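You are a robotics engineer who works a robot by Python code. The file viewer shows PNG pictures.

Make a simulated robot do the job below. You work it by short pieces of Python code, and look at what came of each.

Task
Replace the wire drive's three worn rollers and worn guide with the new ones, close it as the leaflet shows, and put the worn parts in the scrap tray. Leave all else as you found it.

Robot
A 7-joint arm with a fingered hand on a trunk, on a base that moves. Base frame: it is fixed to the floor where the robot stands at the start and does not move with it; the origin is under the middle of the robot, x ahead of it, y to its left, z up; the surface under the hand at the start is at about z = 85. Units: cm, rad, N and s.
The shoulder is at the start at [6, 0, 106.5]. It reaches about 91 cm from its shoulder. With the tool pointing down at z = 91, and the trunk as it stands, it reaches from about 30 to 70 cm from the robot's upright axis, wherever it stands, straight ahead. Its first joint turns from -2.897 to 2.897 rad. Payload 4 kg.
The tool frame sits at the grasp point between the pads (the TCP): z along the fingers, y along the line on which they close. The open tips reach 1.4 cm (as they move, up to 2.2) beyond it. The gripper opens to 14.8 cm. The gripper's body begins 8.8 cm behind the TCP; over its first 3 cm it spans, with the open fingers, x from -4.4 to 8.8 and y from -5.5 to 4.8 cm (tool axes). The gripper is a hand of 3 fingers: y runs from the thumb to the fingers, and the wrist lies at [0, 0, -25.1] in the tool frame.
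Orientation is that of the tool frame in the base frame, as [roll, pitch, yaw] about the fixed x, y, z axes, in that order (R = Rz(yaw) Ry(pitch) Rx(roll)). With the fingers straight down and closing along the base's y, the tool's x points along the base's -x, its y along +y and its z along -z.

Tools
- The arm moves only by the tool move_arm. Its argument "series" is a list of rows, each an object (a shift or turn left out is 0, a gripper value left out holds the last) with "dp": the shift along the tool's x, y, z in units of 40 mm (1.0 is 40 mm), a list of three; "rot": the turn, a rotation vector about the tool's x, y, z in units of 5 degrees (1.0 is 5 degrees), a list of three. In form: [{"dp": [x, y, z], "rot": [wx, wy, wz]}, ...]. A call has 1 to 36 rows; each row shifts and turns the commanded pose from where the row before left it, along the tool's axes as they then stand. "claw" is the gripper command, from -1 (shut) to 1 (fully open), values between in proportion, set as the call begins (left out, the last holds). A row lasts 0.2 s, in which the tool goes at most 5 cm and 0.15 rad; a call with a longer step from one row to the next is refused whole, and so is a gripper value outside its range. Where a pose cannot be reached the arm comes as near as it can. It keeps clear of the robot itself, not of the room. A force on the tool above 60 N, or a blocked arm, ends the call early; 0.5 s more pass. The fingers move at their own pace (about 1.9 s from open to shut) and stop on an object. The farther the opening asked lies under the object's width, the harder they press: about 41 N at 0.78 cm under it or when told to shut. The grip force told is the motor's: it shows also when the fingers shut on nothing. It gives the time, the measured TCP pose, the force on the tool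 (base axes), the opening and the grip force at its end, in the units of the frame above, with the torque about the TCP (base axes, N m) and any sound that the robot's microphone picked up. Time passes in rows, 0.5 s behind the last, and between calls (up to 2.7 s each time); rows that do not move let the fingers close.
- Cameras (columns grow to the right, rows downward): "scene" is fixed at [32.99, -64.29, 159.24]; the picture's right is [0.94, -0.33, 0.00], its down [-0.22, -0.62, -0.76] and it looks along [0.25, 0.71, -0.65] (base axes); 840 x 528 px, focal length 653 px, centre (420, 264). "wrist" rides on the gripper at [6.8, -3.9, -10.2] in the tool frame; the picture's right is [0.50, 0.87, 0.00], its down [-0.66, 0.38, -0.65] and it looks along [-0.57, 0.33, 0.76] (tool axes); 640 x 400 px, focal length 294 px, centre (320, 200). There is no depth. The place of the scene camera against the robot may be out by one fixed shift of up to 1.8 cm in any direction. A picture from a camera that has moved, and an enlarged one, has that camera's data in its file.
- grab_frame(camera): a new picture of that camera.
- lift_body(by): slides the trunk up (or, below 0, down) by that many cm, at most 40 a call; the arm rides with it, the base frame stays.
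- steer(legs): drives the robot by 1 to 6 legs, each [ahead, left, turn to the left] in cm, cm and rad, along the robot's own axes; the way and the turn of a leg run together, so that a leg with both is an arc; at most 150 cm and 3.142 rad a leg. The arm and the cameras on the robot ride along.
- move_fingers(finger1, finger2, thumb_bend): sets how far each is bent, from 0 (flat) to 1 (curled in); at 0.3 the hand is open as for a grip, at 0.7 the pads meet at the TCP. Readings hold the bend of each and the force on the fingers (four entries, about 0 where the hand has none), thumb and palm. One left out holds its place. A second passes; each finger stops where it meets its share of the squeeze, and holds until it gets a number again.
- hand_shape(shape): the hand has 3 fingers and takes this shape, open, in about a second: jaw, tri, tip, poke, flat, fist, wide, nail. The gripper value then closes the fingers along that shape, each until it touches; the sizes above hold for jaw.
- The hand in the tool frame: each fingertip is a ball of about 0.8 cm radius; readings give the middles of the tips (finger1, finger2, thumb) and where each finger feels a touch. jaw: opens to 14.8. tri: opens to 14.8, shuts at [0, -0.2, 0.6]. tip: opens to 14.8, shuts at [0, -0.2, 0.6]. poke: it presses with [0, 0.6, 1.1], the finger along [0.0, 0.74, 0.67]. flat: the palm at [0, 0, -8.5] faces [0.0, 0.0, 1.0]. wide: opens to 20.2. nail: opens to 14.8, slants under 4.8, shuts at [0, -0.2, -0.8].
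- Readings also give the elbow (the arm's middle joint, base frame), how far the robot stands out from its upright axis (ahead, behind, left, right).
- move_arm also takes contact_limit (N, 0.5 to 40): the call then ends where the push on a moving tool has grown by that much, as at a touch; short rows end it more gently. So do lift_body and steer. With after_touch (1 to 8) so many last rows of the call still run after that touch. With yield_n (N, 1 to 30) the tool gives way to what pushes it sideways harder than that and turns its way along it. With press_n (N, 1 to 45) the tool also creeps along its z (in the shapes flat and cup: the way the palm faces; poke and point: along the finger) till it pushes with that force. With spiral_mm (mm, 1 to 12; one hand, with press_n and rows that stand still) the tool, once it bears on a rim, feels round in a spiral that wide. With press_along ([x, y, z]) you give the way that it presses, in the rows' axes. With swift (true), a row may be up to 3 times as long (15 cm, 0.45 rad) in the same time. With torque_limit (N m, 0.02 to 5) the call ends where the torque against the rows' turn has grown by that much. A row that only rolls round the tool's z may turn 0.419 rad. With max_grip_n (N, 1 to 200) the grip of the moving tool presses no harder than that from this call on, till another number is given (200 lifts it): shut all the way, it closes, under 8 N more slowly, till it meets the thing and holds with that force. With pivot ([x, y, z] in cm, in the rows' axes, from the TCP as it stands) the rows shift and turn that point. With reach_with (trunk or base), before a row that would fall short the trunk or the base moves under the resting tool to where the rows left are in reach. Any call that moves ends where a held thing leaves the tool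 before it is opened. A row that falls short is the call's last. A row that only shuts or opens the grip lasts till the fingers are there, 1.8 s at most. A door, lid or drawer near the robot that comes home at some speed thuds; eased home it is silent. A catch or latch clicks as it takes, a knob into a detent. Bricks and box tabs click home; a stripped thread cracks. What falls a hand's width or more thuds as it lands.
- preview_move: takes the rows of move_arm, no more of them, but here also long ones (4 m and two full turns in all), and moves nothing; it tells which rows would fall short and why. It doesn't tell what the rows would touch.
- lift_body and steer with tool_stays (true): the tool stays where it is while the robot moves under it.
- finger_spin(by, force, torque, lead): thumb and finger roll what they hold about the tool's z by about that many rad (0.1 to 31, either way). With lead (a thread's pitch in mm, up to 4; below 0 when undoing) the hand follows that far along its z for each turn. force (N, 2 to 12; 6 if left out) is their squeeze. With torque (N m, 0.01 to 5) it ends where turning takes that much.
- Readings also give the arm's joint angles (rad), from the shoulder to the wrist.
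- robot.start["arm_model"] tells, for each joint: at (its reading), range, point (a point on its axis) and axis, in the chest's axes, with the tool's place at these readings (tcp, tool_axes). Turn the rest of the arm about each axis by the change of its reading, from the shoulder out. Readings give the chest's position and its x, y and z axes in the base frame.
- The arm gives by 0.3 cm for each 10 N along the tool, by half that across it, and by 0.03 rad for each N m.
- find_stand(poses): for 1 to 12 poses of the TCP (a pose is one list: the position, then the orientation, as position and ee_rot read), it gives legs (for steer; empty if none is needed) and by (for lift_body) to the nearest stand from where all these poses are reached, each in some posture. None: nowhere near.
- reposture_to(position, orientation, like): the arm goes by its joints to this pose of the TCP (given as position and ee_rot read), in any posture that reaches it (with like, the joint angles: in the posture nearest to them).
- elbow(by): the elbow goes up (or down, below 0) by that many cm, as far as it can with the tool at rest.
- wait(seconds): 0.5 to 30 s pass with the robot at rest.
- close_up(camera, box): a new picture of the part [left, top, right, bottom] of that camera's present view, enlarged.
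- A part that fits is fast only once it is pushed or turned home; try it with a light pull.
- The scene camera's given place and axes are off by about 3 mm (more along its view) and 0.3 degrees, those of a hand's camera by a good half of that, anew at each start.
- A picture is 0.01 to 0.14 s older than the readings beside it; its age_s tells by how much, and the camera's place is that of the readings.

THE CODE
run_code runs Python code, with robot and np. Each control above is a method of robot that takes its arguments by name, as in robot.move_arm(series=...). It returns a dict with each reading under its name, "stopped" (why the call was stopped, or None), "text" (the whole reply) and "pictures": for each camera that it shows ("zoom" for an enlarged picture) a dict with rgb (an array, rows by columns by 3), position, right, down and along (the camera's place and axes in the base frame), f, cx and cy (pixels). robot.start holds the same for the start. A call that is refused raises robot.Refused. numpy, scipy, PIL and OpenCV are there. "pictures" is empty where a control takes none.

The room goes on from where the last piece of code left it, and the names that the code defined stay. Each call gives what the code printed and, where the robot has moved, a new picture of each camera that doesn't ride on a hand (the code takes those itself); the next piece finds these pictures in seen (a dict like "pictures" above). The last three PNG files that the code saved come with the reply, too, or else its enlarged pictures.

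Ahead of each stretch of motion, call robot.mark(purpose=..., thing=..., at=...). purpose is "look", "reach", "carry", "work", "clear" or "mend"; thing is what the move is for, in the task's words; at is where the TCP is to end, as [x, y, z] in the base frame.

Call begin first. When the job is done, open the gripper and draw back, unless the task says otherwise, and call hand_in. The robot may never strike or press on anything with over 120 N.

Request:
begin()

```text
The code runs in /workdir/runs/start0.
t: 0.0
position: [36.31, -1.18, 110.96]
ee_rot: [-3.141, 0.0, -3.141]
force: [-0.6, -0.2, 0.5]
moment: [-0.01, -0.01, 0.0]
gripper_width: 14.79
finger_force: 0.0
shape: jaw
bend: [0.3, 0.3, 0.3]
finger forces: [0.1, 0.0, 0.1, 0.0, 0.0, 0.0]
fingertips: [[7.15, 4.07, 0.6], [-7.18, 4.07, 0.6], [0.01, -8.18, 0.64]]
joint angles: [-0.255, -0.169, -0.253, 1.977, -0.044, 1.33, -1.555]
elbow: [4.2, -1.43, 140.3]
trunk travel left (down, up): [-50.0, 9.0]
robot x, y, heading: [-0.27, -0.11, 0.005]
stands out: [44.6, 28.5, 33.3, 26.1]
chest position: [0.05, -0.06, 106.46]
chest axes: [[1.0, 0.0, 0.0], [0.0, 1.0, -0.0001], [0.0, 0.0001, 1.0]]
at 0 s; pictures: scene
```

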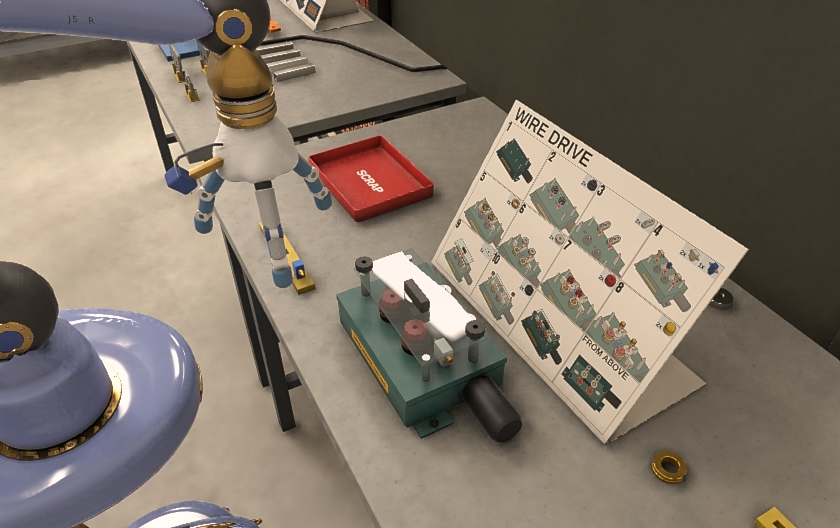

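```python
print(robot.start.keys())
print(robot.start['arm_model'])
from PIL import Image
def save(p,name):
    Image.fromarray(np.asarray(p['rgb']).astype(np.uint8)).save(name)
r=robot.close_up(camera='scene',box=[430,90,760,450]);print(r['text']);save(r['pictures']['zoom'],'a.png')
r=robot.close_up(camera='scene',box=[320,230,540,450]);save(r['pictures']['zoom'],'b.png')
r=robot.grab_frame(camera='wrist');print(r['text']);save(r['pictures']['wrist'],'c.png')
print({k:v for k,v in r['pictures']['wrist'].items() if k!='rgb'})
```

```text
dict_keys(['stopped', 'text', 't', 'position', 'ee_rot', 'force', 'moment', 'gripper_width', 'finger_force', 'shape', 'bend', 'finger forces', 'fingertips', 'joint angles', 'elbow', 'trunk travel left (down, up)', 'robot x, y, heading', 'stands out', 'chest position', 'chest axes', 'pictures', 'arm_model'])
{'at': [-0.25552, -0.17017, -0.25342, 1.97728, -0.04363, 1.32942, -1.55491], 'range': [[-2.86234, 2.86234], [-1.46608, 2.05949], [-2.56563, 2.56563], [0.03491, 2.56563], [-2.86234, 2.86234], [-2.00713, 2.00713], [-3.00197, 3.00197]], 'point': [[6.0, -0.01, -16.17], [6.0, -0.01, 0.02], [4.35, -0.44, 9.97], [4.09, -1.45, 33.79], [15.01, -1.44, 34.86], [36.36, -1.1, 29.6], [36.36, -1.1, 22.6]], 'axis': [[0.0, 0.0001, -1.0], [-0.2527, 0.9675, 0.0001], [-0.1638, -0.0428, 0.9856], [-0.0055, 0.9991, 0.0425], [0.9709, 0.0155, -0.2392], [-0.0159, 0.9999, 0.0001], [-0.0001, 0.0001, -1.0]], 'slides': [False, False, False, False, False, False, False], 'tcp': [36.36, -1.1, 4.53], 'tool_axes': [[-1.0, 0.0, 0.0001], [0.0, 1.0, 0.0001], [-0.0001, 0.0001, -1.0]]}
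1.47 times; it has an f, cx and cy of its own
taken
{'position': array([ 29.75,  -5.07, 121.17]), 'right': array([-0.4997,  0.8662,  0.0013]), 'down': array([0.6551, 0.3769, 0.6548]), 'along': array([ 0.5667,  0.328 , -0.7558]), 'f': 293.5, 'cx': 320.0, 'cy': 200.0, 'age_s': 0.045}
at 0 s; pictures: a.png, b.png, c.png
```

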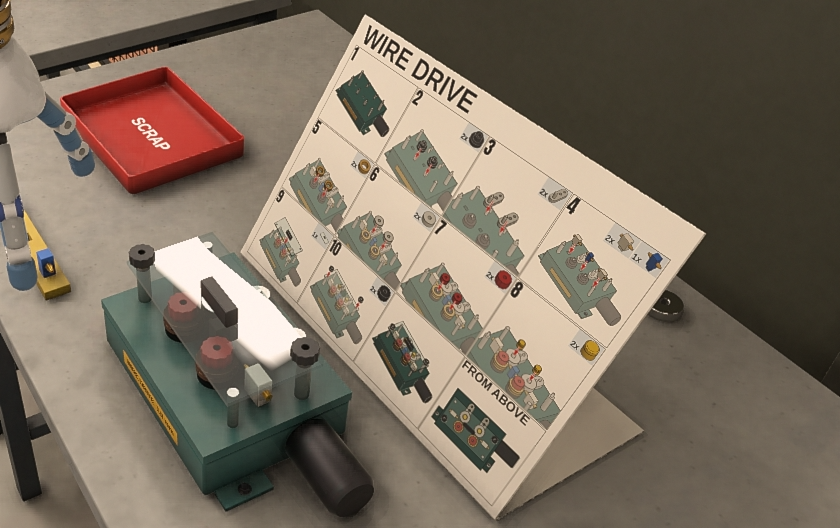

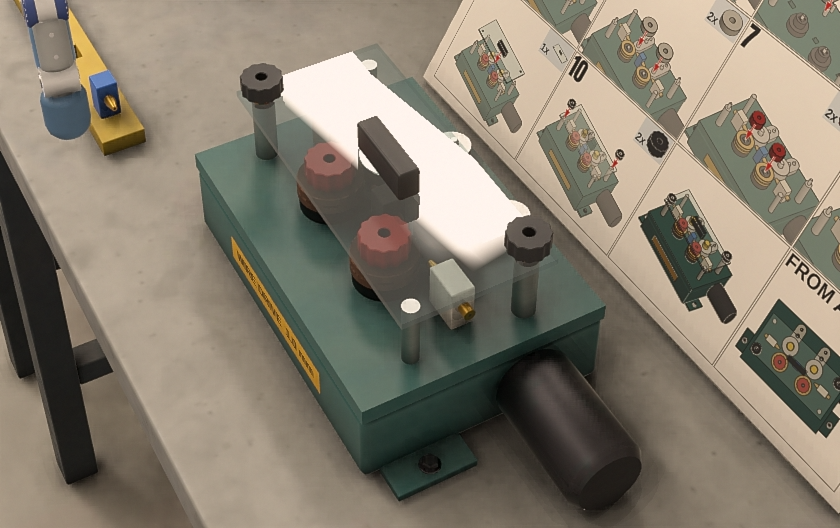

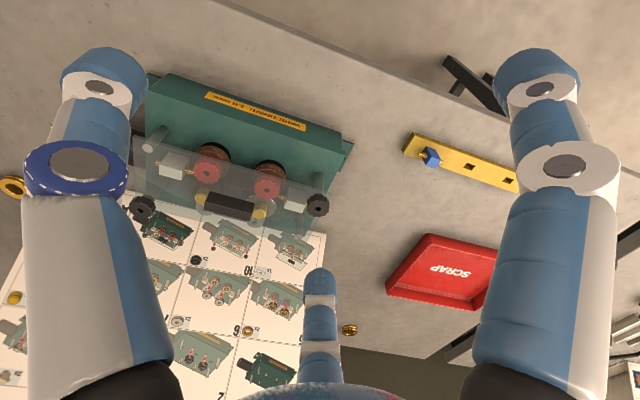

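```python
def zoom(cam,box,name,rot=0):
    r=robot.close_up(camera=cam,box=box); p=r['pictures']['zoom']
    im=Image.fromarray(np.asarray(p['rgb']).astype(np.uint8))
    if rot: im=im.rotate(rot,expand=True,resample=Image.BICUBIC)
    im.save(name); return p
zoom('scene',[480,110,620,220],'a.png')
zoom('scene',[560,200,740,320],'b.png')
zoom('scene',[440,185,580,290],'c.png')
```

```text
at 0 s; pictures: a.png, b.png, c.png
```

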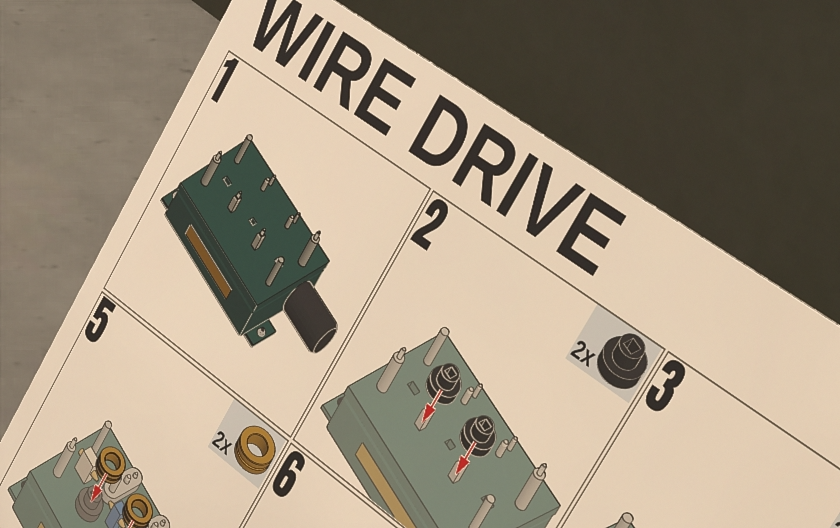

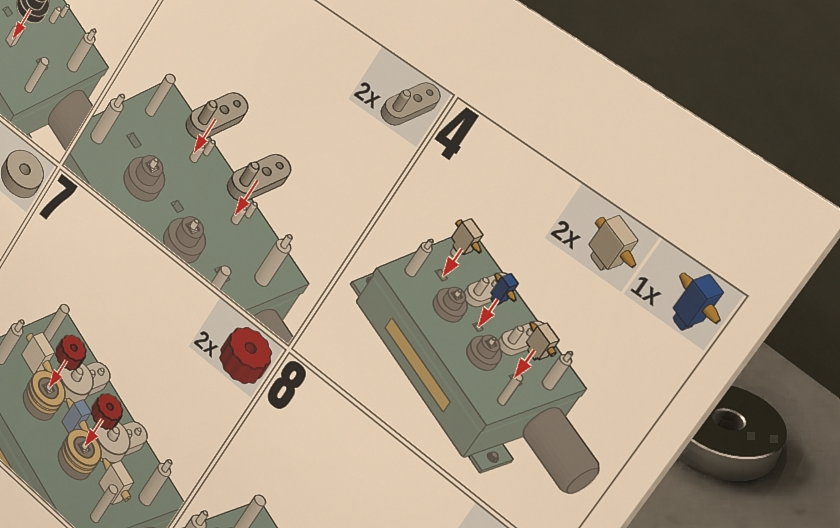

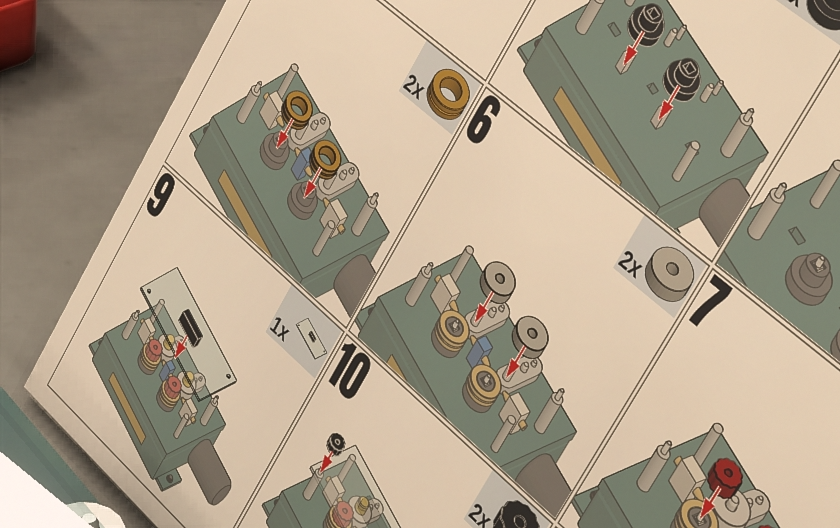

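```python
zoom('scene',[535,255,690,370],'a.png')
zoom('scene',[430,230,570,370],'b.png')
zoom('scene',[530,330,670,425],'c.png')
```

```text
at 0 s; pictures: a.png, b.png, c.png
```

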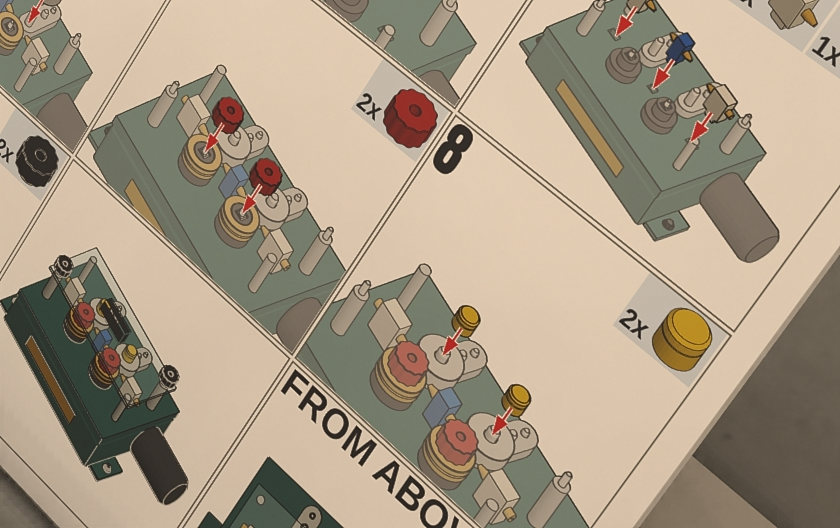

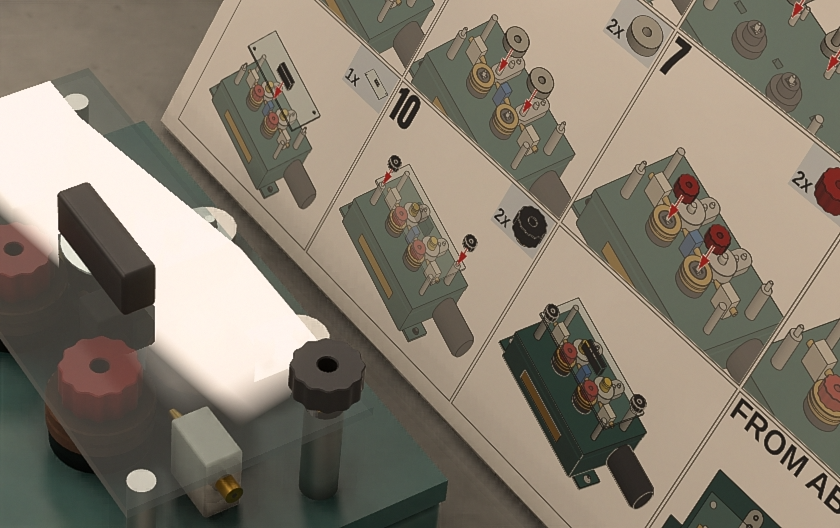

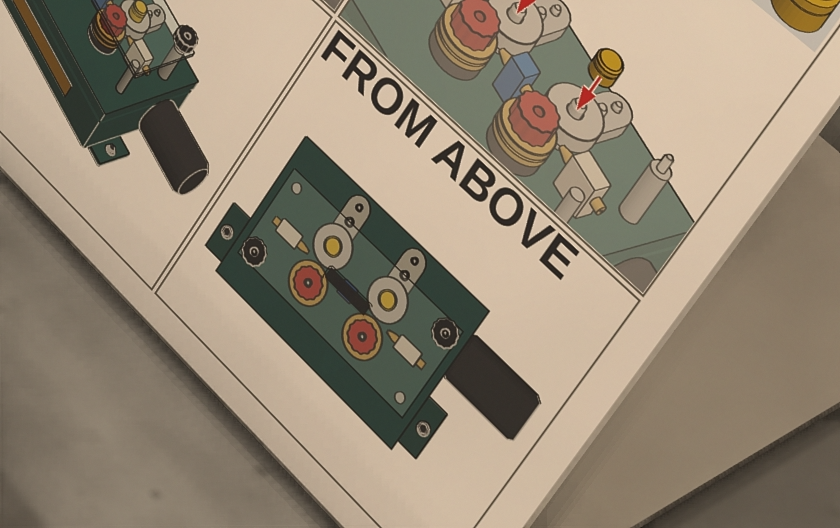

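```python
zoom('scene',[630,430,840,528],'a.png')
zoom('scene',[240,200,380,300],'b.png')
zoom('wrist',[120,60,380,260],'c.png',180)
```

```text
at 0 s; pictures: a.png, b.png, c.png
```

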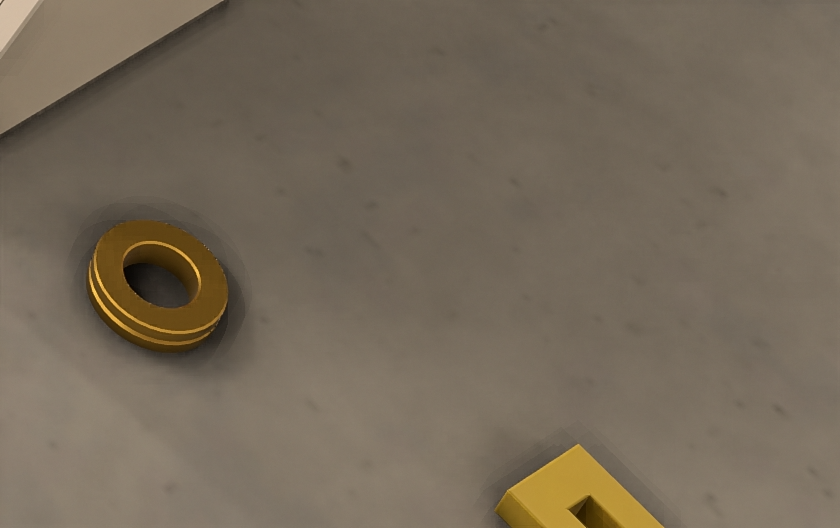

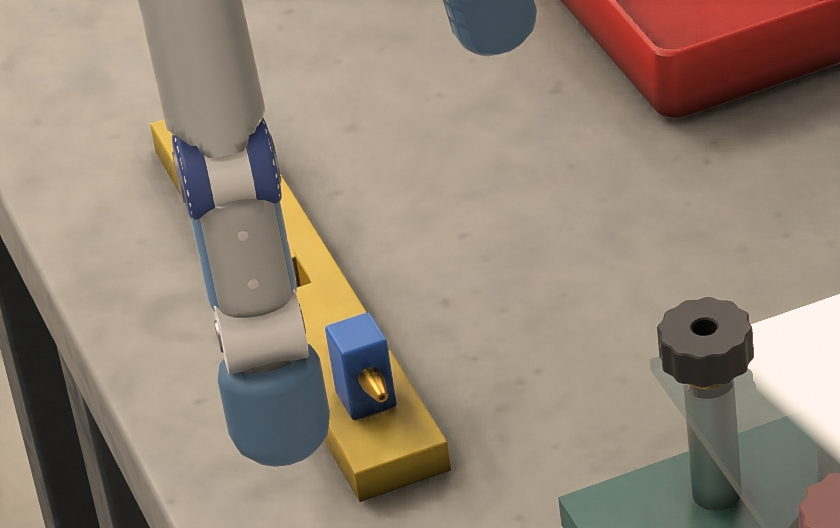

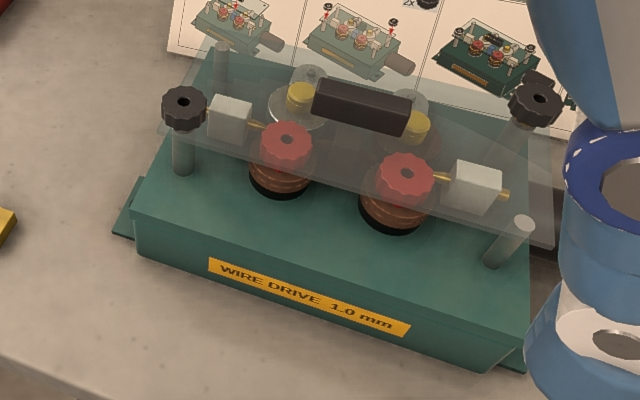

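```python
W0=robot.grab_frame(camera='wrist')['pictures']['wrist']
S0=robot.grab_frame(camera='scene')['pictures']['scene']
print({k:v for k,v in S0.items() if k!='rgb'})
zoom('wrist',[150,140,310,240],'a.png',180)
zoom('wrist',[280,230,520,380],'b.png',180)
zoom('wrist',[380,100,540,200],'c.png',180)
```

```text
{'position': array([ 32.99, -64.29, 159.24]), 'right': array([ 0.9443, -0.3291,  0.    ]), 'down': array([-0.2152, -0.6174, -0.7566]), 'along': array([ 0.249 ,  0.7145, -0.6538]), 'f': 652.8, 'cx': 420.0, 'cy': 264.0, 'age_s': 0.103}
at 0 s; pictures: a.png, b.png, c.png
```

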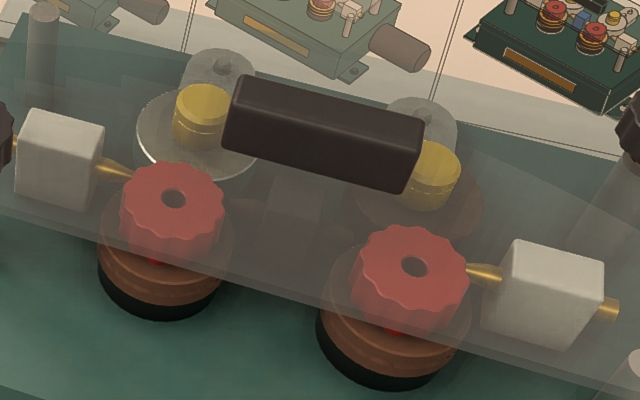

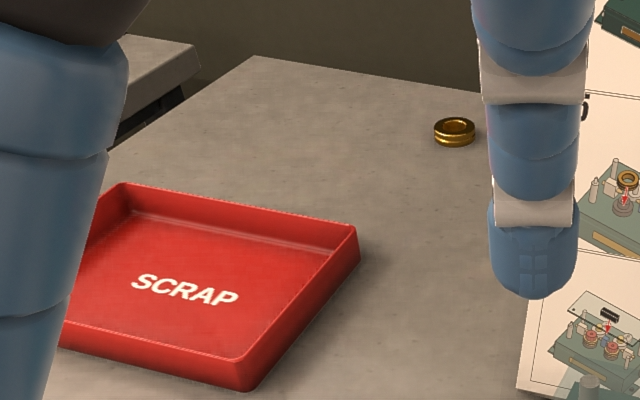

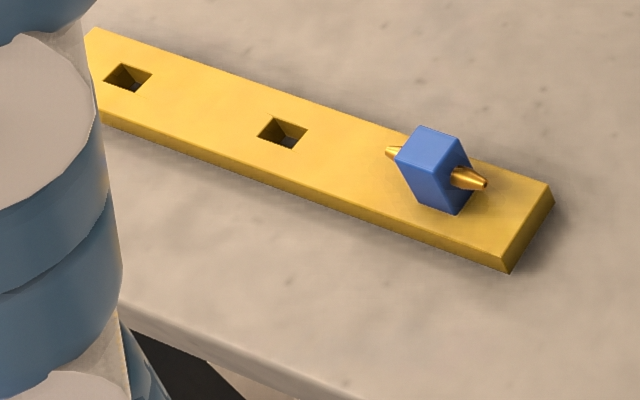

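```python
def ray(p,u,v):
    d=np.array(p['along'])+np.array(p['right'])*(u-p['cx'])/p['f']+np.array(p['down'])*(v-p['cy'])/p['f']
    return np.array(p['position'],float),d/np.linalg.norm(d)
def onz(p,u,v,z):
    o,d=ray(p,u,v); return o+d*(z-o[2])/d[2]
def proj(p,X):
    d=np.array(X,float)-p['position']; z=d@p['along']
    return np.array([p['cx']+p['f']*(d@p['right'])/z,p['cy']+p['f']*(d@p['down'])/z])
def tri(*rays):
    A=np.zeros((3,3));b=np.zeros(3)
    for o,d in rays:
        M=np.eye(3)-np.outer(d,d);A+=M;b+=M@o
    X=np.linalg.solve(A,b)
    return X,[round(float(np.linalg.norm(np.cross(X-o,d))),3) for o,d in rays]
np.set_printoptions(precision=3,suppress=True)
zs1=zoom('scene',[325,240,505,400],'a.png')
zw1=zoom('wrist',[120,65,360,245],'b.png')
zw2=zoom('wrist',[380,110,540,320],'c.png')
for z in (zs1,zw1,zw2): print(z['f'],z['cx'],z['cy'],z['rgb'].shape)
```

```text
2154.1 436.5 79.2 (528, 840, 3)
652.3 497.8 300.0 (400, 640, 3)
559.1 53.3 171.4 (400, 640, 3)
at 0 s; pictures: a.png, b.png, c.png
```

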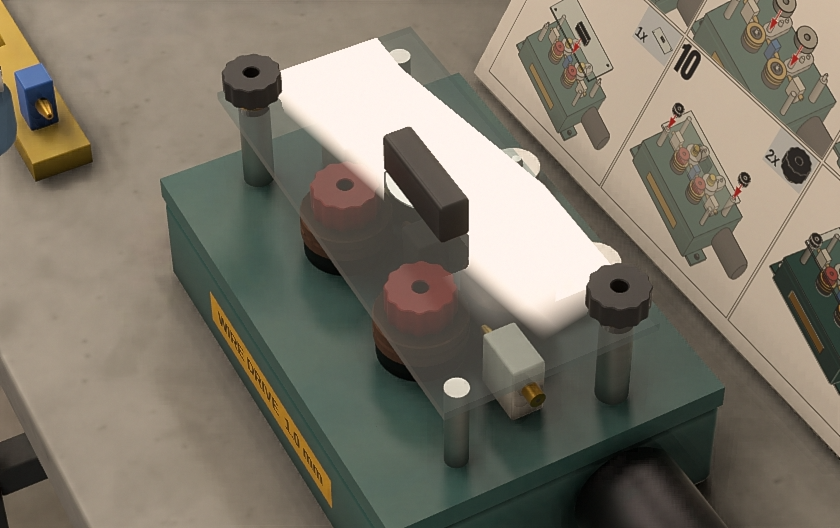

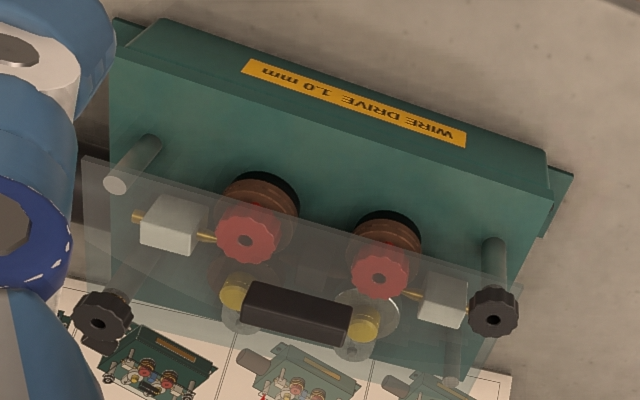

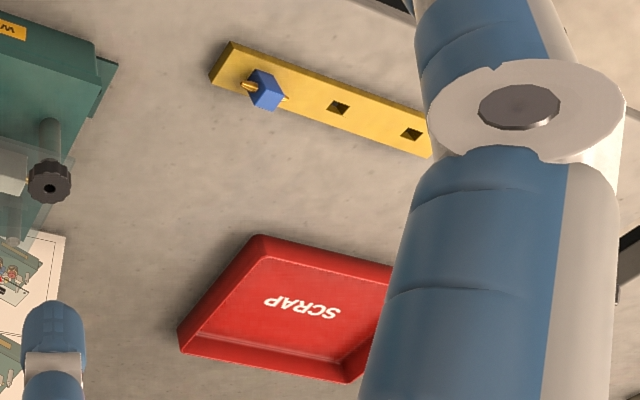

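```python
pairs={'K1':((250.5,72.5),(493.5,319.5)),'K2':((619,286),(98,323)),'R1':((345,185),(379.5,278)),'R2':((420,287),(245,241)),
'P_near':((456.5,387),(114.5,185)),'P_far':((399,57),(450.5,382)),'cornerL':((161,180),(553.5,200))}
for k,(a,b) in pairs.items():
    print(k,*tri(ray(zs1,*a),ray(zw1,*b)))
print('blue top',*tri(ray(zs1,33,73),ray(zw2,267,97)))
print('yellow corner top',*tri(ray(zs1,33,163),ray(zw2,232,42)))
print('yellow corner top2',*tri(ray(zs1,91,144),ray(zw2,213,83)))
print('tray',*tri(ray(S0,354.5,208),ray(zw2,256,235)))
print('tray',*tri(ray(S0,433,184),ray(zw2,180,350)))
print('ring1',*tri(ray(S0,669,463),ray(W0,12,186)))
```

```text
K1 [48.68   5.667 97.827] [0.212, 0.212]
K2 [ 59.026 -11.143  97.451] [0.213, 0.213]
R1 [51.25   0.333 95.093] [0.182, 0.182]
R2 [52.384 -6.354 95.045] [0.145, 0.145]
P_near [ 51.831 -12.308  95.537] [0.153, 0.153]
P_far [55.933  6.926 95.684] [0.207, 0.207]
cornerL [44.444  6.836 91.756] [0.136, 0.136]
blue top [40.39  17.037 90.879] [0.281, 0.281]
yellow corner top [39.405 14.105 87.835] [0.276, 0.276]
yellow corner top2 [42.608 15.523 87.015] [0.122, 0.122]
tray [52.595 28.698 89.301] [1.374, 1.374]
tray [69.965 34.173 88.338] [0.331, 0.331]
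ring1 [ 77.309 -31.572  86.318] [0.473, 0.473]
at 0 s; pictures: none, as the robot has not moved
```

```python
from scipy.spatial.transform import Rotation as Rot
from PIL import ImageDraw
def RT(r): return Rot.from_euler('xyz',r['ee_rot']).as_matrix()
st=robot.start
tips=[np.array(st['position'])+RT(st)@np.array(t) for t in st['fingertips']]
z=robot.close_up(camera='scene',box=[170,160,350,300])['pictures']['zoom']
im=Image.fromarray(z['rgb'].astype(np.uint8));d=ImageDraw.Draw(im)
for t in tips:
    u,v=proj(z,t); rr=z['f']*0.8/np.linalg.norm(t-z['position']); d.ellipse([u-rr,v-rr,u+rr,v+rr],outline='red');print(t,u,v,rr)
im.save('a.png')
im=Image.fromarray(W0['rgb'].astype(np.uint8));d=ImageDraw.Draw(im)
for t in tips:
    u,v=proj(W0,t); rr=W0['f']*0.8/np.linalg.norm(t-W0['position']); d.ellipse([u-rr,v-rr,u+rr,v+rr],outline='red');print(t,u,v,rr)
im.save('b.png')
```

```text
[ 29.158   2.885 110.358] 221.700658417397 277.9915067439815 23.681571991307248
[ 43.488   2.894 110.358] 659.7518075977014 190.83863304144148 23.517824891620766
[ 36.305  -9.36  110.325] 512.6904054245058 473.59791273161585 26.749949511072312
[ 29.158   2.885 110.358] 521.543605460207 74.41250309534367 17.474394503815105
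[ 43.488   2.894 110.358] 320.30979712743675 277.7816481279994 12.222318386887453
[ 36.305  -9.36  110.325] 124.24624280867127 76.37722954028153 17.550230120110093
at 0 s; pictures: a.png, b.png
```

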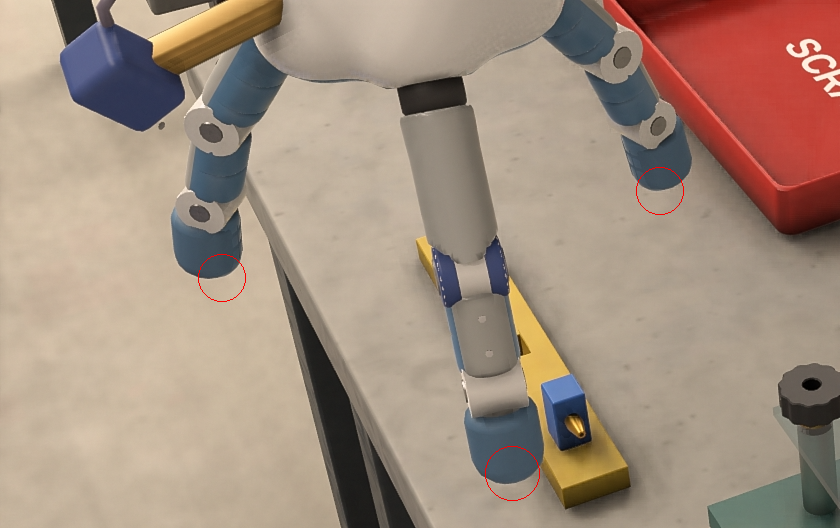

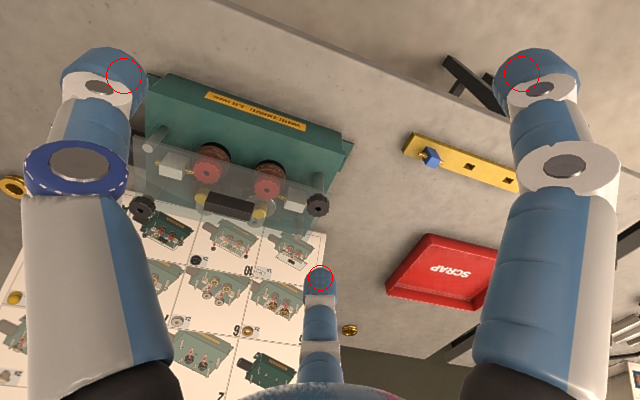

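```python
SH=np.array([0.1,-0.55,-0.55])
def Sc(p):
    q=dict(p);q['position']=np.array(p['position'])+SH;return q
S=Sc(S0)
for k,(a,b) in pairs.items():
    print(k,*tri(ray(Sc(zs1),*a),ray(zw1,*b)))
for k,uv in {'leafBL':(432,264),'leafBR':(605,443),'leaf foot back':(706,383),'ring1':(669,470),'grey':(722,301),'yelR':(774,512),'table edge1':(380,527),'table edge2':(222,225),'table far corner':(485,97),'table back':(839,352),'table back2':(728,278),'tray1':(357,221),'tray2':(434,193),'foot':(420,438),'motor':(507,440)}.items():
    print(k,onz(S,*uv,85))
for k,uv in {'ring2':(349,329),'ring1':(12,185),'leafBL':(327,234),'edge':(215,0),'edge2':(480,99),'farcorner':(428,360),'yel':(402,152),'tray':(425,234)}.items():
    print('W',k,onz(W0,*uv,85))
# leaflet top corners: assume edges perpendicular to the bottom edge
BL=onz(S,432,264,85);BR=onz(S,605,443,85);e=(BR-BL)/np.linalg.norm(BR-BL)
for B,uv in((BL,(516,100)),(BR,(748,249))):
    o,d=ray(S,*uv);t=((B-o)@e)/(d@e);print(o+t*d)
zoom('scene',[680,265,760,325],'a.png')
zoom('wrist',[0,120,120,250],'b.png',180)
zoom('scene',[0,280,330,528],'c.png')
```

```text
K1 [49.082  5.858 96.931] [0.07, 0.07]
K2 [ 59.391 -11.374  96.843] [0.055, 0.055]
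R1 [51.652  0.365 94.235] [0.075, 0.075]
R2 [52.759 -6.483 94.276] [0.093, 0.093]
P_near [ 52.172 -12.557  94.833] [0.061, 0.061]
P_far [56.348  7.035 94.904] [0.101, 0.101]
cornerL [44.841  7.21  90.517] [0.075, 0.075]
leafBL [63.111 15.01  85.   ]
leafBR [ 72.243 -26.172  85.   ]
leaf foot back [ 91.121 -22.233  85.   ]
ring1 [ 77.778 -32.299  85.   ]
grey [104.344  -9.071  85.   ]
yelR [ 86.275 -41.237  85.   ]
table edge1 [ 41.118 -27.486  85.   ]
table edge2 [30.116 38.225 85.   ]
table far corner [96.826 69.6   85.   ]
table back [113.634 -23.886  85.   ]
table back2 [108.968  -4.792  85.   ]
tray1 [54.081 31.174 85.   ]
tray2 [70.825 35.035 85.   ]
foot [ 49.598 -17.469  85.   ]
motor [ 60.308 -21.527  85.   ]
W ring2 [92.002 39.71  85.   ]
W ring1 [ 78.134 -32.531  85.   ]
W leafBL [63.3   15.801 85.   ]
W edge [ 38.746 -12.251  85.   ]
W edge2 [32.29  19.666 85.   ]
W farcorner [96.935 72.308 85.   ]
W yel [43.167 16.248 85.   ]
W tray [54.44 31.21 85.  ]
[ 77.815  18.27  111.759]
[ 87.45  -22.8   111.196]
at 0 s; pictures: a.png, b.png, c.png
```

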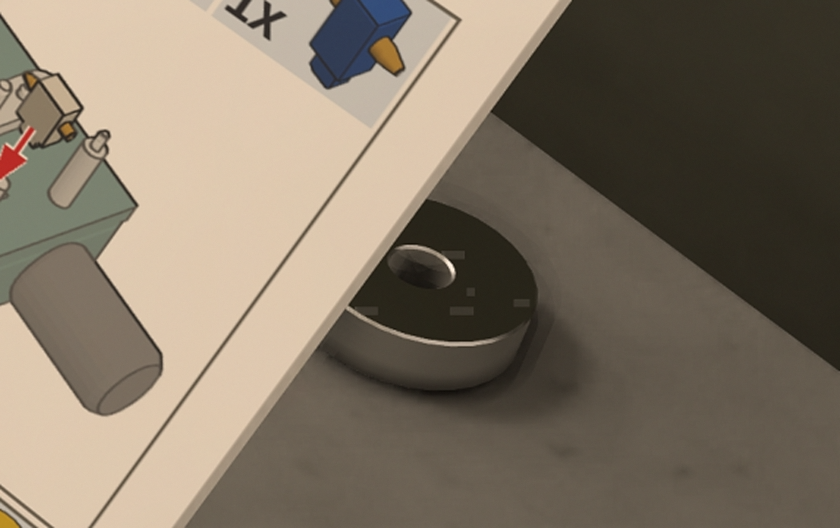

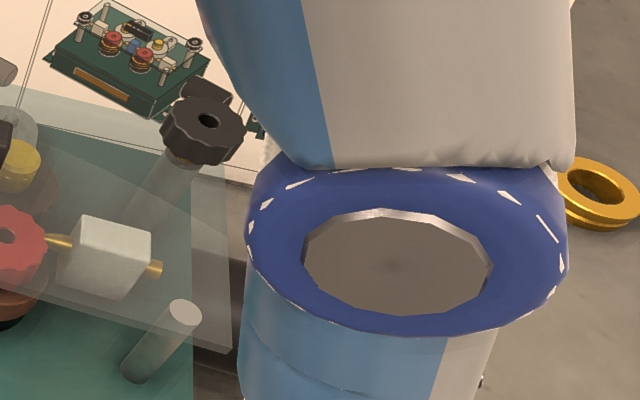

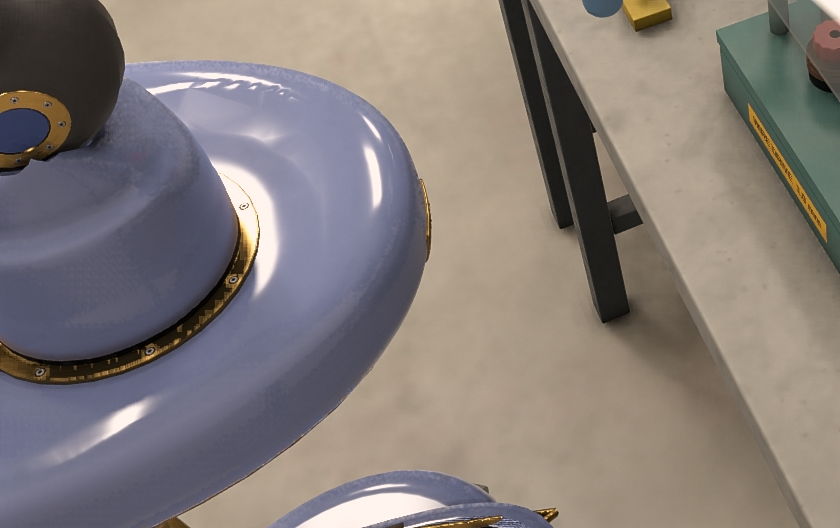

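```python
import math
pi=math.pi
def Rdown(yaw=0,tilt=0,tdir=0):
    # yaw 0: start orientation; tilt: fingers lean toward direction tdir
    R=Rot.from_euler('z',yaw).as_matrix()@np.diag([-1.,1,-1])
    ax=np.array([math.sin(tdir),-math.cos(tdir),0])
    return Rot.from_rotvec(ax*tilt).as_matrix()@R
def eul(R): return Rot.from_matrix(R).as_euler('xyz').tolist()
print(Rdown(0,0.5,0))
for name,P in (('grey',[104,-9,86.5]),('ring2',[92,39.7,86.5]),('ring1',[78,-32.3,86.5]),('K2',[59.4,-11.4,96.5]),('tray',[62,42,92])):
    for tilt in (0,0.4,0.8):
        r=robot.find_stand(poses=[P+eul(Rdown(0.17,tilt,0.17))])
        print(name,tilt,r['text'])
zoom('scene',[300,0,560,160],'a.png')
zoom('wrist',[320,300,500,400],'b.png',180)
zoom('wrist',[400,0,640,150],'c.png',180)
```

```text
[[-0.878  0.     0.479]
 [ 0.     1.     0.   ]
 [-0.479  0.    -0.878]]
grey 0 legs: [[45.0, -22.5, 0.0], [0.0, 0.0, 0.524]]
by: -10.0
grey 0.4 legs: [[37.5, -15.0, 0.0]]
by: -10.0
grey 0.8 legs: [[30.0, 0.0, 0.0]]
by: -10.0
ring2 0 legs: [[37.5, 22.5, 0.0], [0.0, 0.0, 0.524]]
by: -10.0
ring2 0.4 legs: [[30.0, 15.0, 0.0]]
by: -10.0
ring2 0.8 legs: [[22.5, 15.0, 0.0]]
by: -10.0
ring1 0 legs: [[30.0, -7.5, 0.0]]
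by: -10.0
ring1 0.4 legs: [[15.0, -15.0, 0.0]]
by: 0.0
ring1 0.8 legs: [[7.5, -15.0, 0.0]]
by: 0.0
K2 0 legs: [[7.5, 0.0, 0.0]]
by: 0.0
K2 0.4 legs: []
by: 0.0
K2 0.8 legs: []
by: 0.0
tray 0 legs: [[7.5, 22.5, 0.0]]
by: 0.0
tray 0.4 legs: [[7.5, 7.5, 0.0]]
by: 0.0
tray 0.8 legs: [[0.0, 7.5, 0.0]]
by: 0.0
at 0 s; pictures: scene, a.png, b.png, c.png
```

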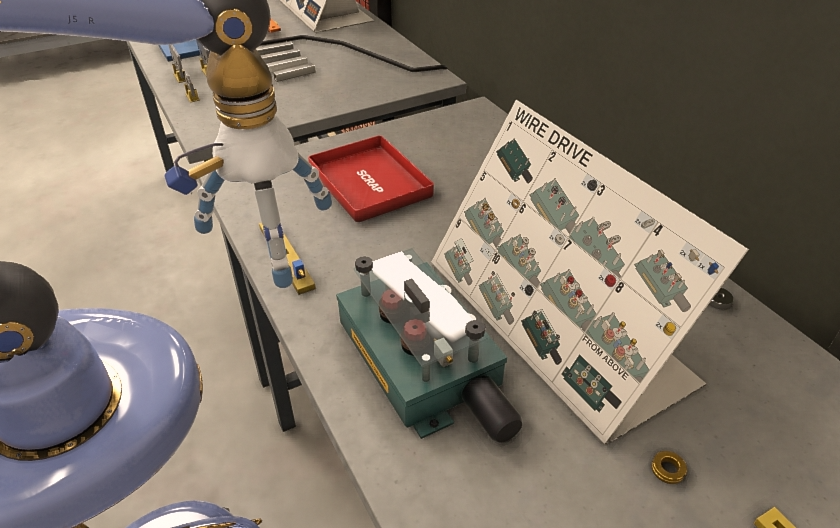

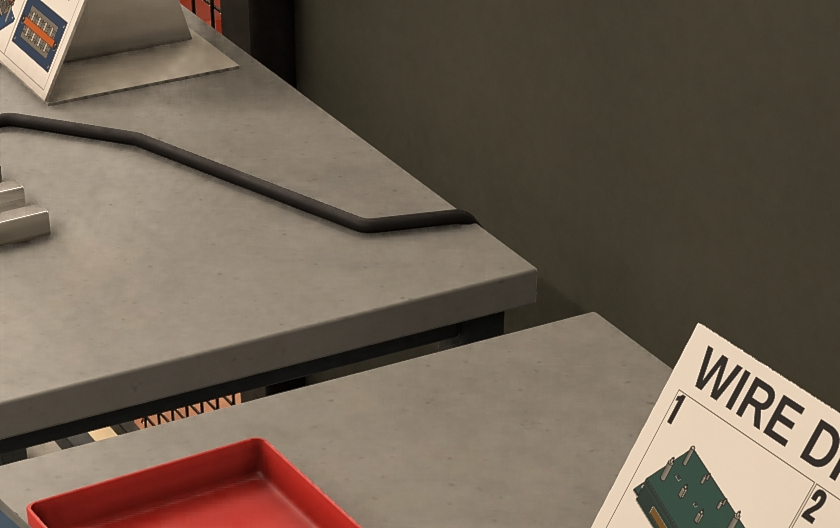

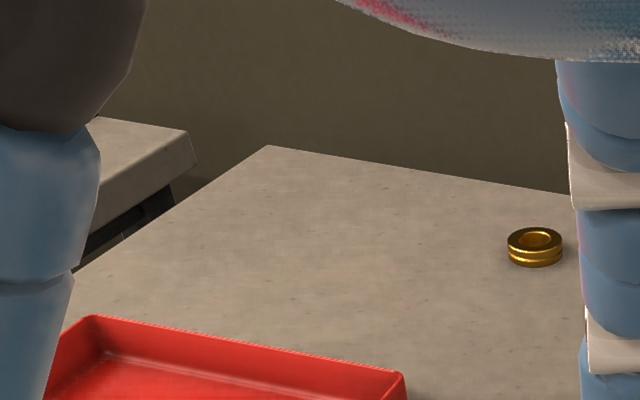

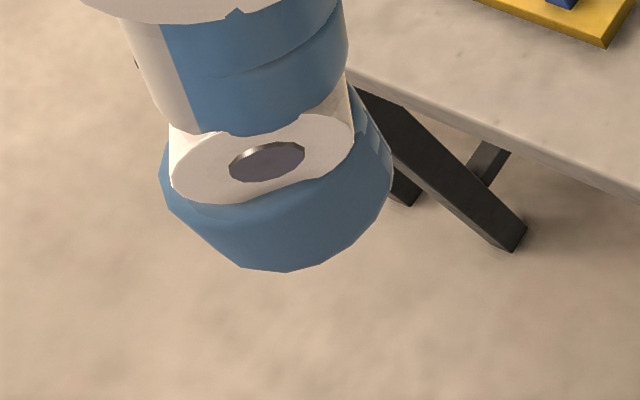

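```python
from scipy.spatial.transform import Slerp
from scipy.interpolate import CubicSpline, PchipInterpolator
import pickle
cur=dict(robot.start)
LOG=[]
def upd(r,show=True):
    global cur
    cur=r; LOG.append({k:v for k,v in r.items() if k!='pictures'})
    if show:
        print('t',r.get('t'),'pos',r['position'],'rot',r['ee_rot'],'F',r['force'],'M',r['moment'],'w',r['gripper_width'],'gf',r['finger_force'],'stop',r['stopped'])
        extra=[l for l in r['text'].split('\n') if not l.startswith(('t:','position','ee_rot','force:','moment','gripper_width','finger_force','shape','bend','finger forces','fingertips','joint angles','elbow','trunk travel','robot x','stands out','chest'))]
        if extra: print('   ',extra)
    return r
def P(): return np.array(cur['position'],float)
def RR(): return RT(cur)
def claw(w): return float(np.clip(w/14.8*2-1,-1,1))
def rows_from(poses,p0=None,R0=None):
    p=P() if p0 is None else np.array(p0,float); R=RR() if R0 is None else R0; rows=[]
    for q,Q in poses:
        rows.append({'dp':(R.T@(q-p)/4).tolist(),'rot':(Rot.from_matrix(R.T@Q).as_rotvec()/math.radians(5)).tolist()}); p,R=q,Q
    return rows
def smooth_path(pts,blend):
    pts=[np.array(p,float) for p in pts]; out=[pts[0]]
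    for i in range(1,len(pts)-1):
        a,b,c=pts[i-1],pts[i],pts[i+1]
        l1=np.linalg.norm(b-a);l2=np.linalg.norm(c-b)
        r1=min(blend,l1*(0.5 if i>1 else 0.6));r2=min(blend,l2*(0.5 if i<len(pts)-2 else 0.6))
        s=b+(a-b)/l1*r1;e=b+(c-b)/l2*r2
        for t in np.linspace(0,1,15): out.append((1-t)**2*s+2*t*(1-t)*b+t*t*e)
    out.append(pts[-1]); return np.array(out)
def plan(wps,R1=None,v=3.6,w=0.13,blend=6,rs=(0,1),p0=None,R0=None,nmin=2):
    p0=P() if p0 is None else np.array(p0,float); R0=RR() if R0 is None else R0
    if R1 is None: R1=R0
    pts=smooth_path([p0]+list(wps),blend)
    s=np.r_[0,np.cumsum(np.linalg.norm(np.diff(pts,axis=0),axis=1))];L=max(s[-1],1e-6)
    rv=Rot.from_matrix(R0.T@R1).as_rotvec()
    for n in range(nmin,400):
        k=min(3,n/2); sp=np.minimum(1,np.minimum((np.arange(n)+0.75)/k,(n-np.arange(n)-0.25)/k)); u=np.cumsum(sp)/sp.sum()
        f=np.clip((u-rs[0])/(rs[1]-rs[0]),0,1)
        if np.max(np.diff(np.r_[0,u]))*L<=v and np.max(np.diff(np.r_[0,f]))*np.linalg.norm(rv)<=w: break
    poses=[(np.array([np.interp(ui*L,s,pts[:,j]) for j in range(3)]),R0@Rot.from_rotvec(rv*fi).as_matrix()) for ui,fi in zip(u,f)]
    return poses
def go(wps,R1=None,w_open=None,v=3.6,w=0.13,blend=6,rs=(0,1),still=0,nmin=2,show=True,**kw):
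    rows=rows_from(plan(wps,R1,v,w,blend,rs,nmin=nmin))+[{}]*still
    if w_open is not None: kw['claw']=claw(w_open)
    r=None
    while rows:
        r=upd(robot.move_arm(series=rows[:36],**kw),show); rows=rows[36:]
        if r['stopped']: break
    return r
def prev(wps,R1=None,**k):
    rows=rows_from(plan(wps,R1,**k)); print(len(rows),robot.preview_move(series=rows[:36])['text'])
PICS={}
def shot(name,cam='wrist',f=None,rot=0):
    p=robot.grab_frame(camera=cam)['pictures'][cam]; p['tcp']=P();p['R']=RR(); PICS[name]=p
    if f: Image.fromarray(p['rgb'].astype(np.uint8)).rotate(rot).save(f)
    return p
def zat(name,X,half,f,cam='wrist'):
    p=robot.grab_frame(camera=cam)['pictures'][cam]
    u,v=proj(Sc(p) if cam=='scene' else p,X); H,W=p['rgb'].shape[:2]; hw=half*1.6
    u=np.clip(u,hw,W-hw);v=np.clip(v,half,H-half)
    z=robot.close_up(camera=cam,box=[int(u-hw),int(v-half),int(u+hw),int(v+half)])['pictures']['zoom']
    z['tcp']=P();z['R']=RR();PICS[name]=z
    if f: Image.fromarray(z['rgb'].astype(np.uint8)).save(f)
    return z
TH=math.radians(9.5)
Rw=Rdown(TH-pi/2)
robot.mark(purpose='reach',thing='left black cover knob',at=[49.1,5.9,97.0])
upd(robot.hand_shape(shape='tip'))
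print(cur['fingertips'])
prev([[49.1,5.9,103]],Rw)
go([[44,3,109.5],[49.1,5.9,102.5]],Rw,w_open=4.8)
print(cur['text'])
p=shot('w1',f='a.png'); print(p['R'].T@(p['position']-p['tcp']))
z=zat('k1a',[49.1,5.9,96.9],50,'b.png')
```

```text
t 0.9 pos [36.31, -1.18, 110.96] rot [-3.141, 0.0, -3.141] F [0.3, 0.7, -0.5] M [-0.01, 0.01, 0.01] w 14.79 gf 0.1 stop None
[[7.15, 4.07, 0.6], [-7.18, 4.07, 0.6], [0.01, -8.18, 0.64]]
14 every row is in reach
fingertips at the last pose, as now bent (base frame): [[52.0, 13.7, 102.5], [54.4, -0.4, 102.5], [41.1, 4.6, 102.5]]
t 4.1 pos [49.22, 6.0, 102.43] rot [-3.137, 0.002, 1.737] F [-0.2, 0.0, 0.0] M [-0.01, -0.05, 0.0] w 4.88 gf 0.0 stop None
    ["joints allow a turn about the tool's z of: [4.014, -2.967]"]
t: 4.1
position: [49.22, 6.0, 102.43]
ee_rot: [-3.137, 0.002, 1.737]
force: [-0.2, 0.0, 0.0]
moment: [-0.01, -0.05, 0.0]
gripper_width: 4.88
finger_force: 0.0
shape: tip
bend: [0.57, 0.57, 0.57]
finger forces: [0.0, 0.0, 0.0, 0.1, 0.0, 0.0]
fingertips: [[2.69, 1.64, 0.58], [-2.71, 1.61, 0.61], [0.01, -3.21, 0.59]]
joint angles: [-0.323, 0.283, -0.222, 1.728, 0.063, 1.141, -0.082]
elbow: [18.41, 3.23, 137.73]
joints allow a turn about the tool's z of: [4.014, -2.967]
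trunk travel left (down, up): [-50.0, 9.0]
robot x, y, heading: [-0.27, -0.11, 0.005]
stands out: [54.3, 28.5, 33.3, 26.1]
chest position: [0.06, -0.05, 106.46]
chest axes: [[1.0, 0.0, -0.0001], [0.0, 1.0, -0.0002], [0.0001, 0.0002, 1.0]]
[  6.68   -4.024 -10.305]
at 4 s; pictures: scene, a.png, b.png
```

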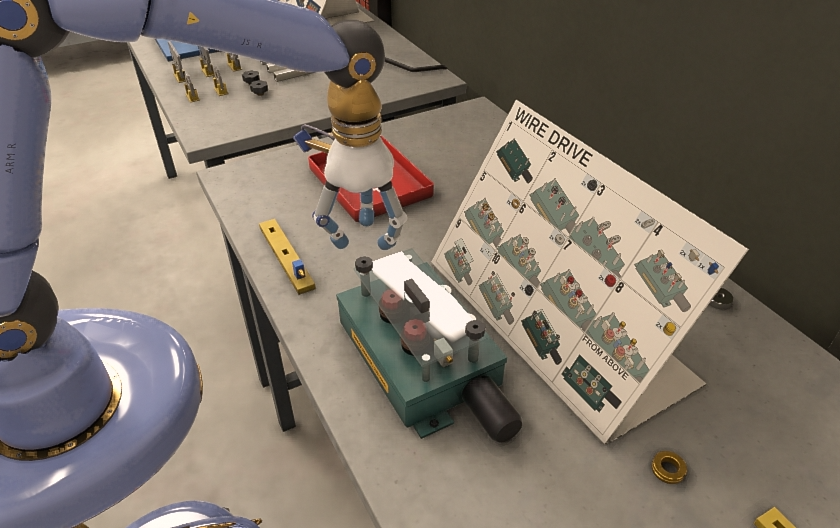

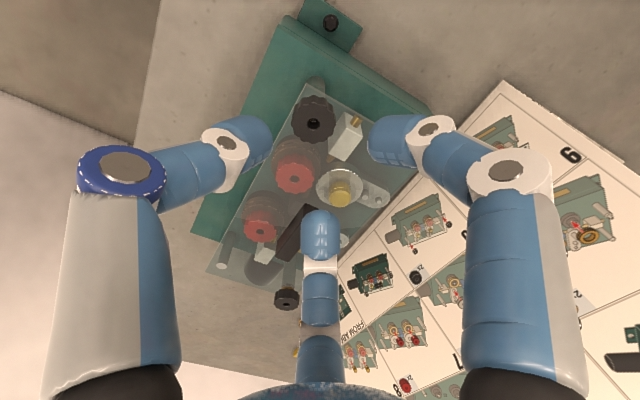

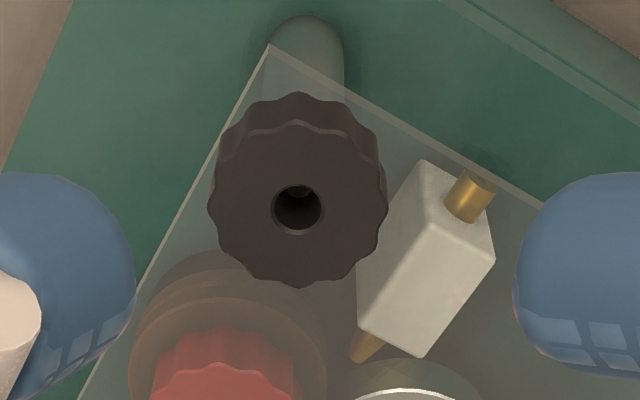

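```python
print(tri(ray(PICS['k1a'],297,209),ray(zw1,493.5,319.5),ray(Sc(zs1),250.5,72.5)))
print(tri(ray(PICS['k1a'],297,209),ray(zw1,493.5,319.5)))
z=zat('r1a',[53.5,0.5,94],50,'a.png')
z=zat('k2a',[56,-9,95],55,'b.png')
z=zat('leafa',[70,0,97],60,'c.png')
```

```text
(array([48.927,  5.699, 97.108]), [0.113, 0.128, 0.111])
(array([48.785,  5.738, 97.341]), [0.042, 0.042])
at 4 s; pictures: a.png, b.png, c.png
```

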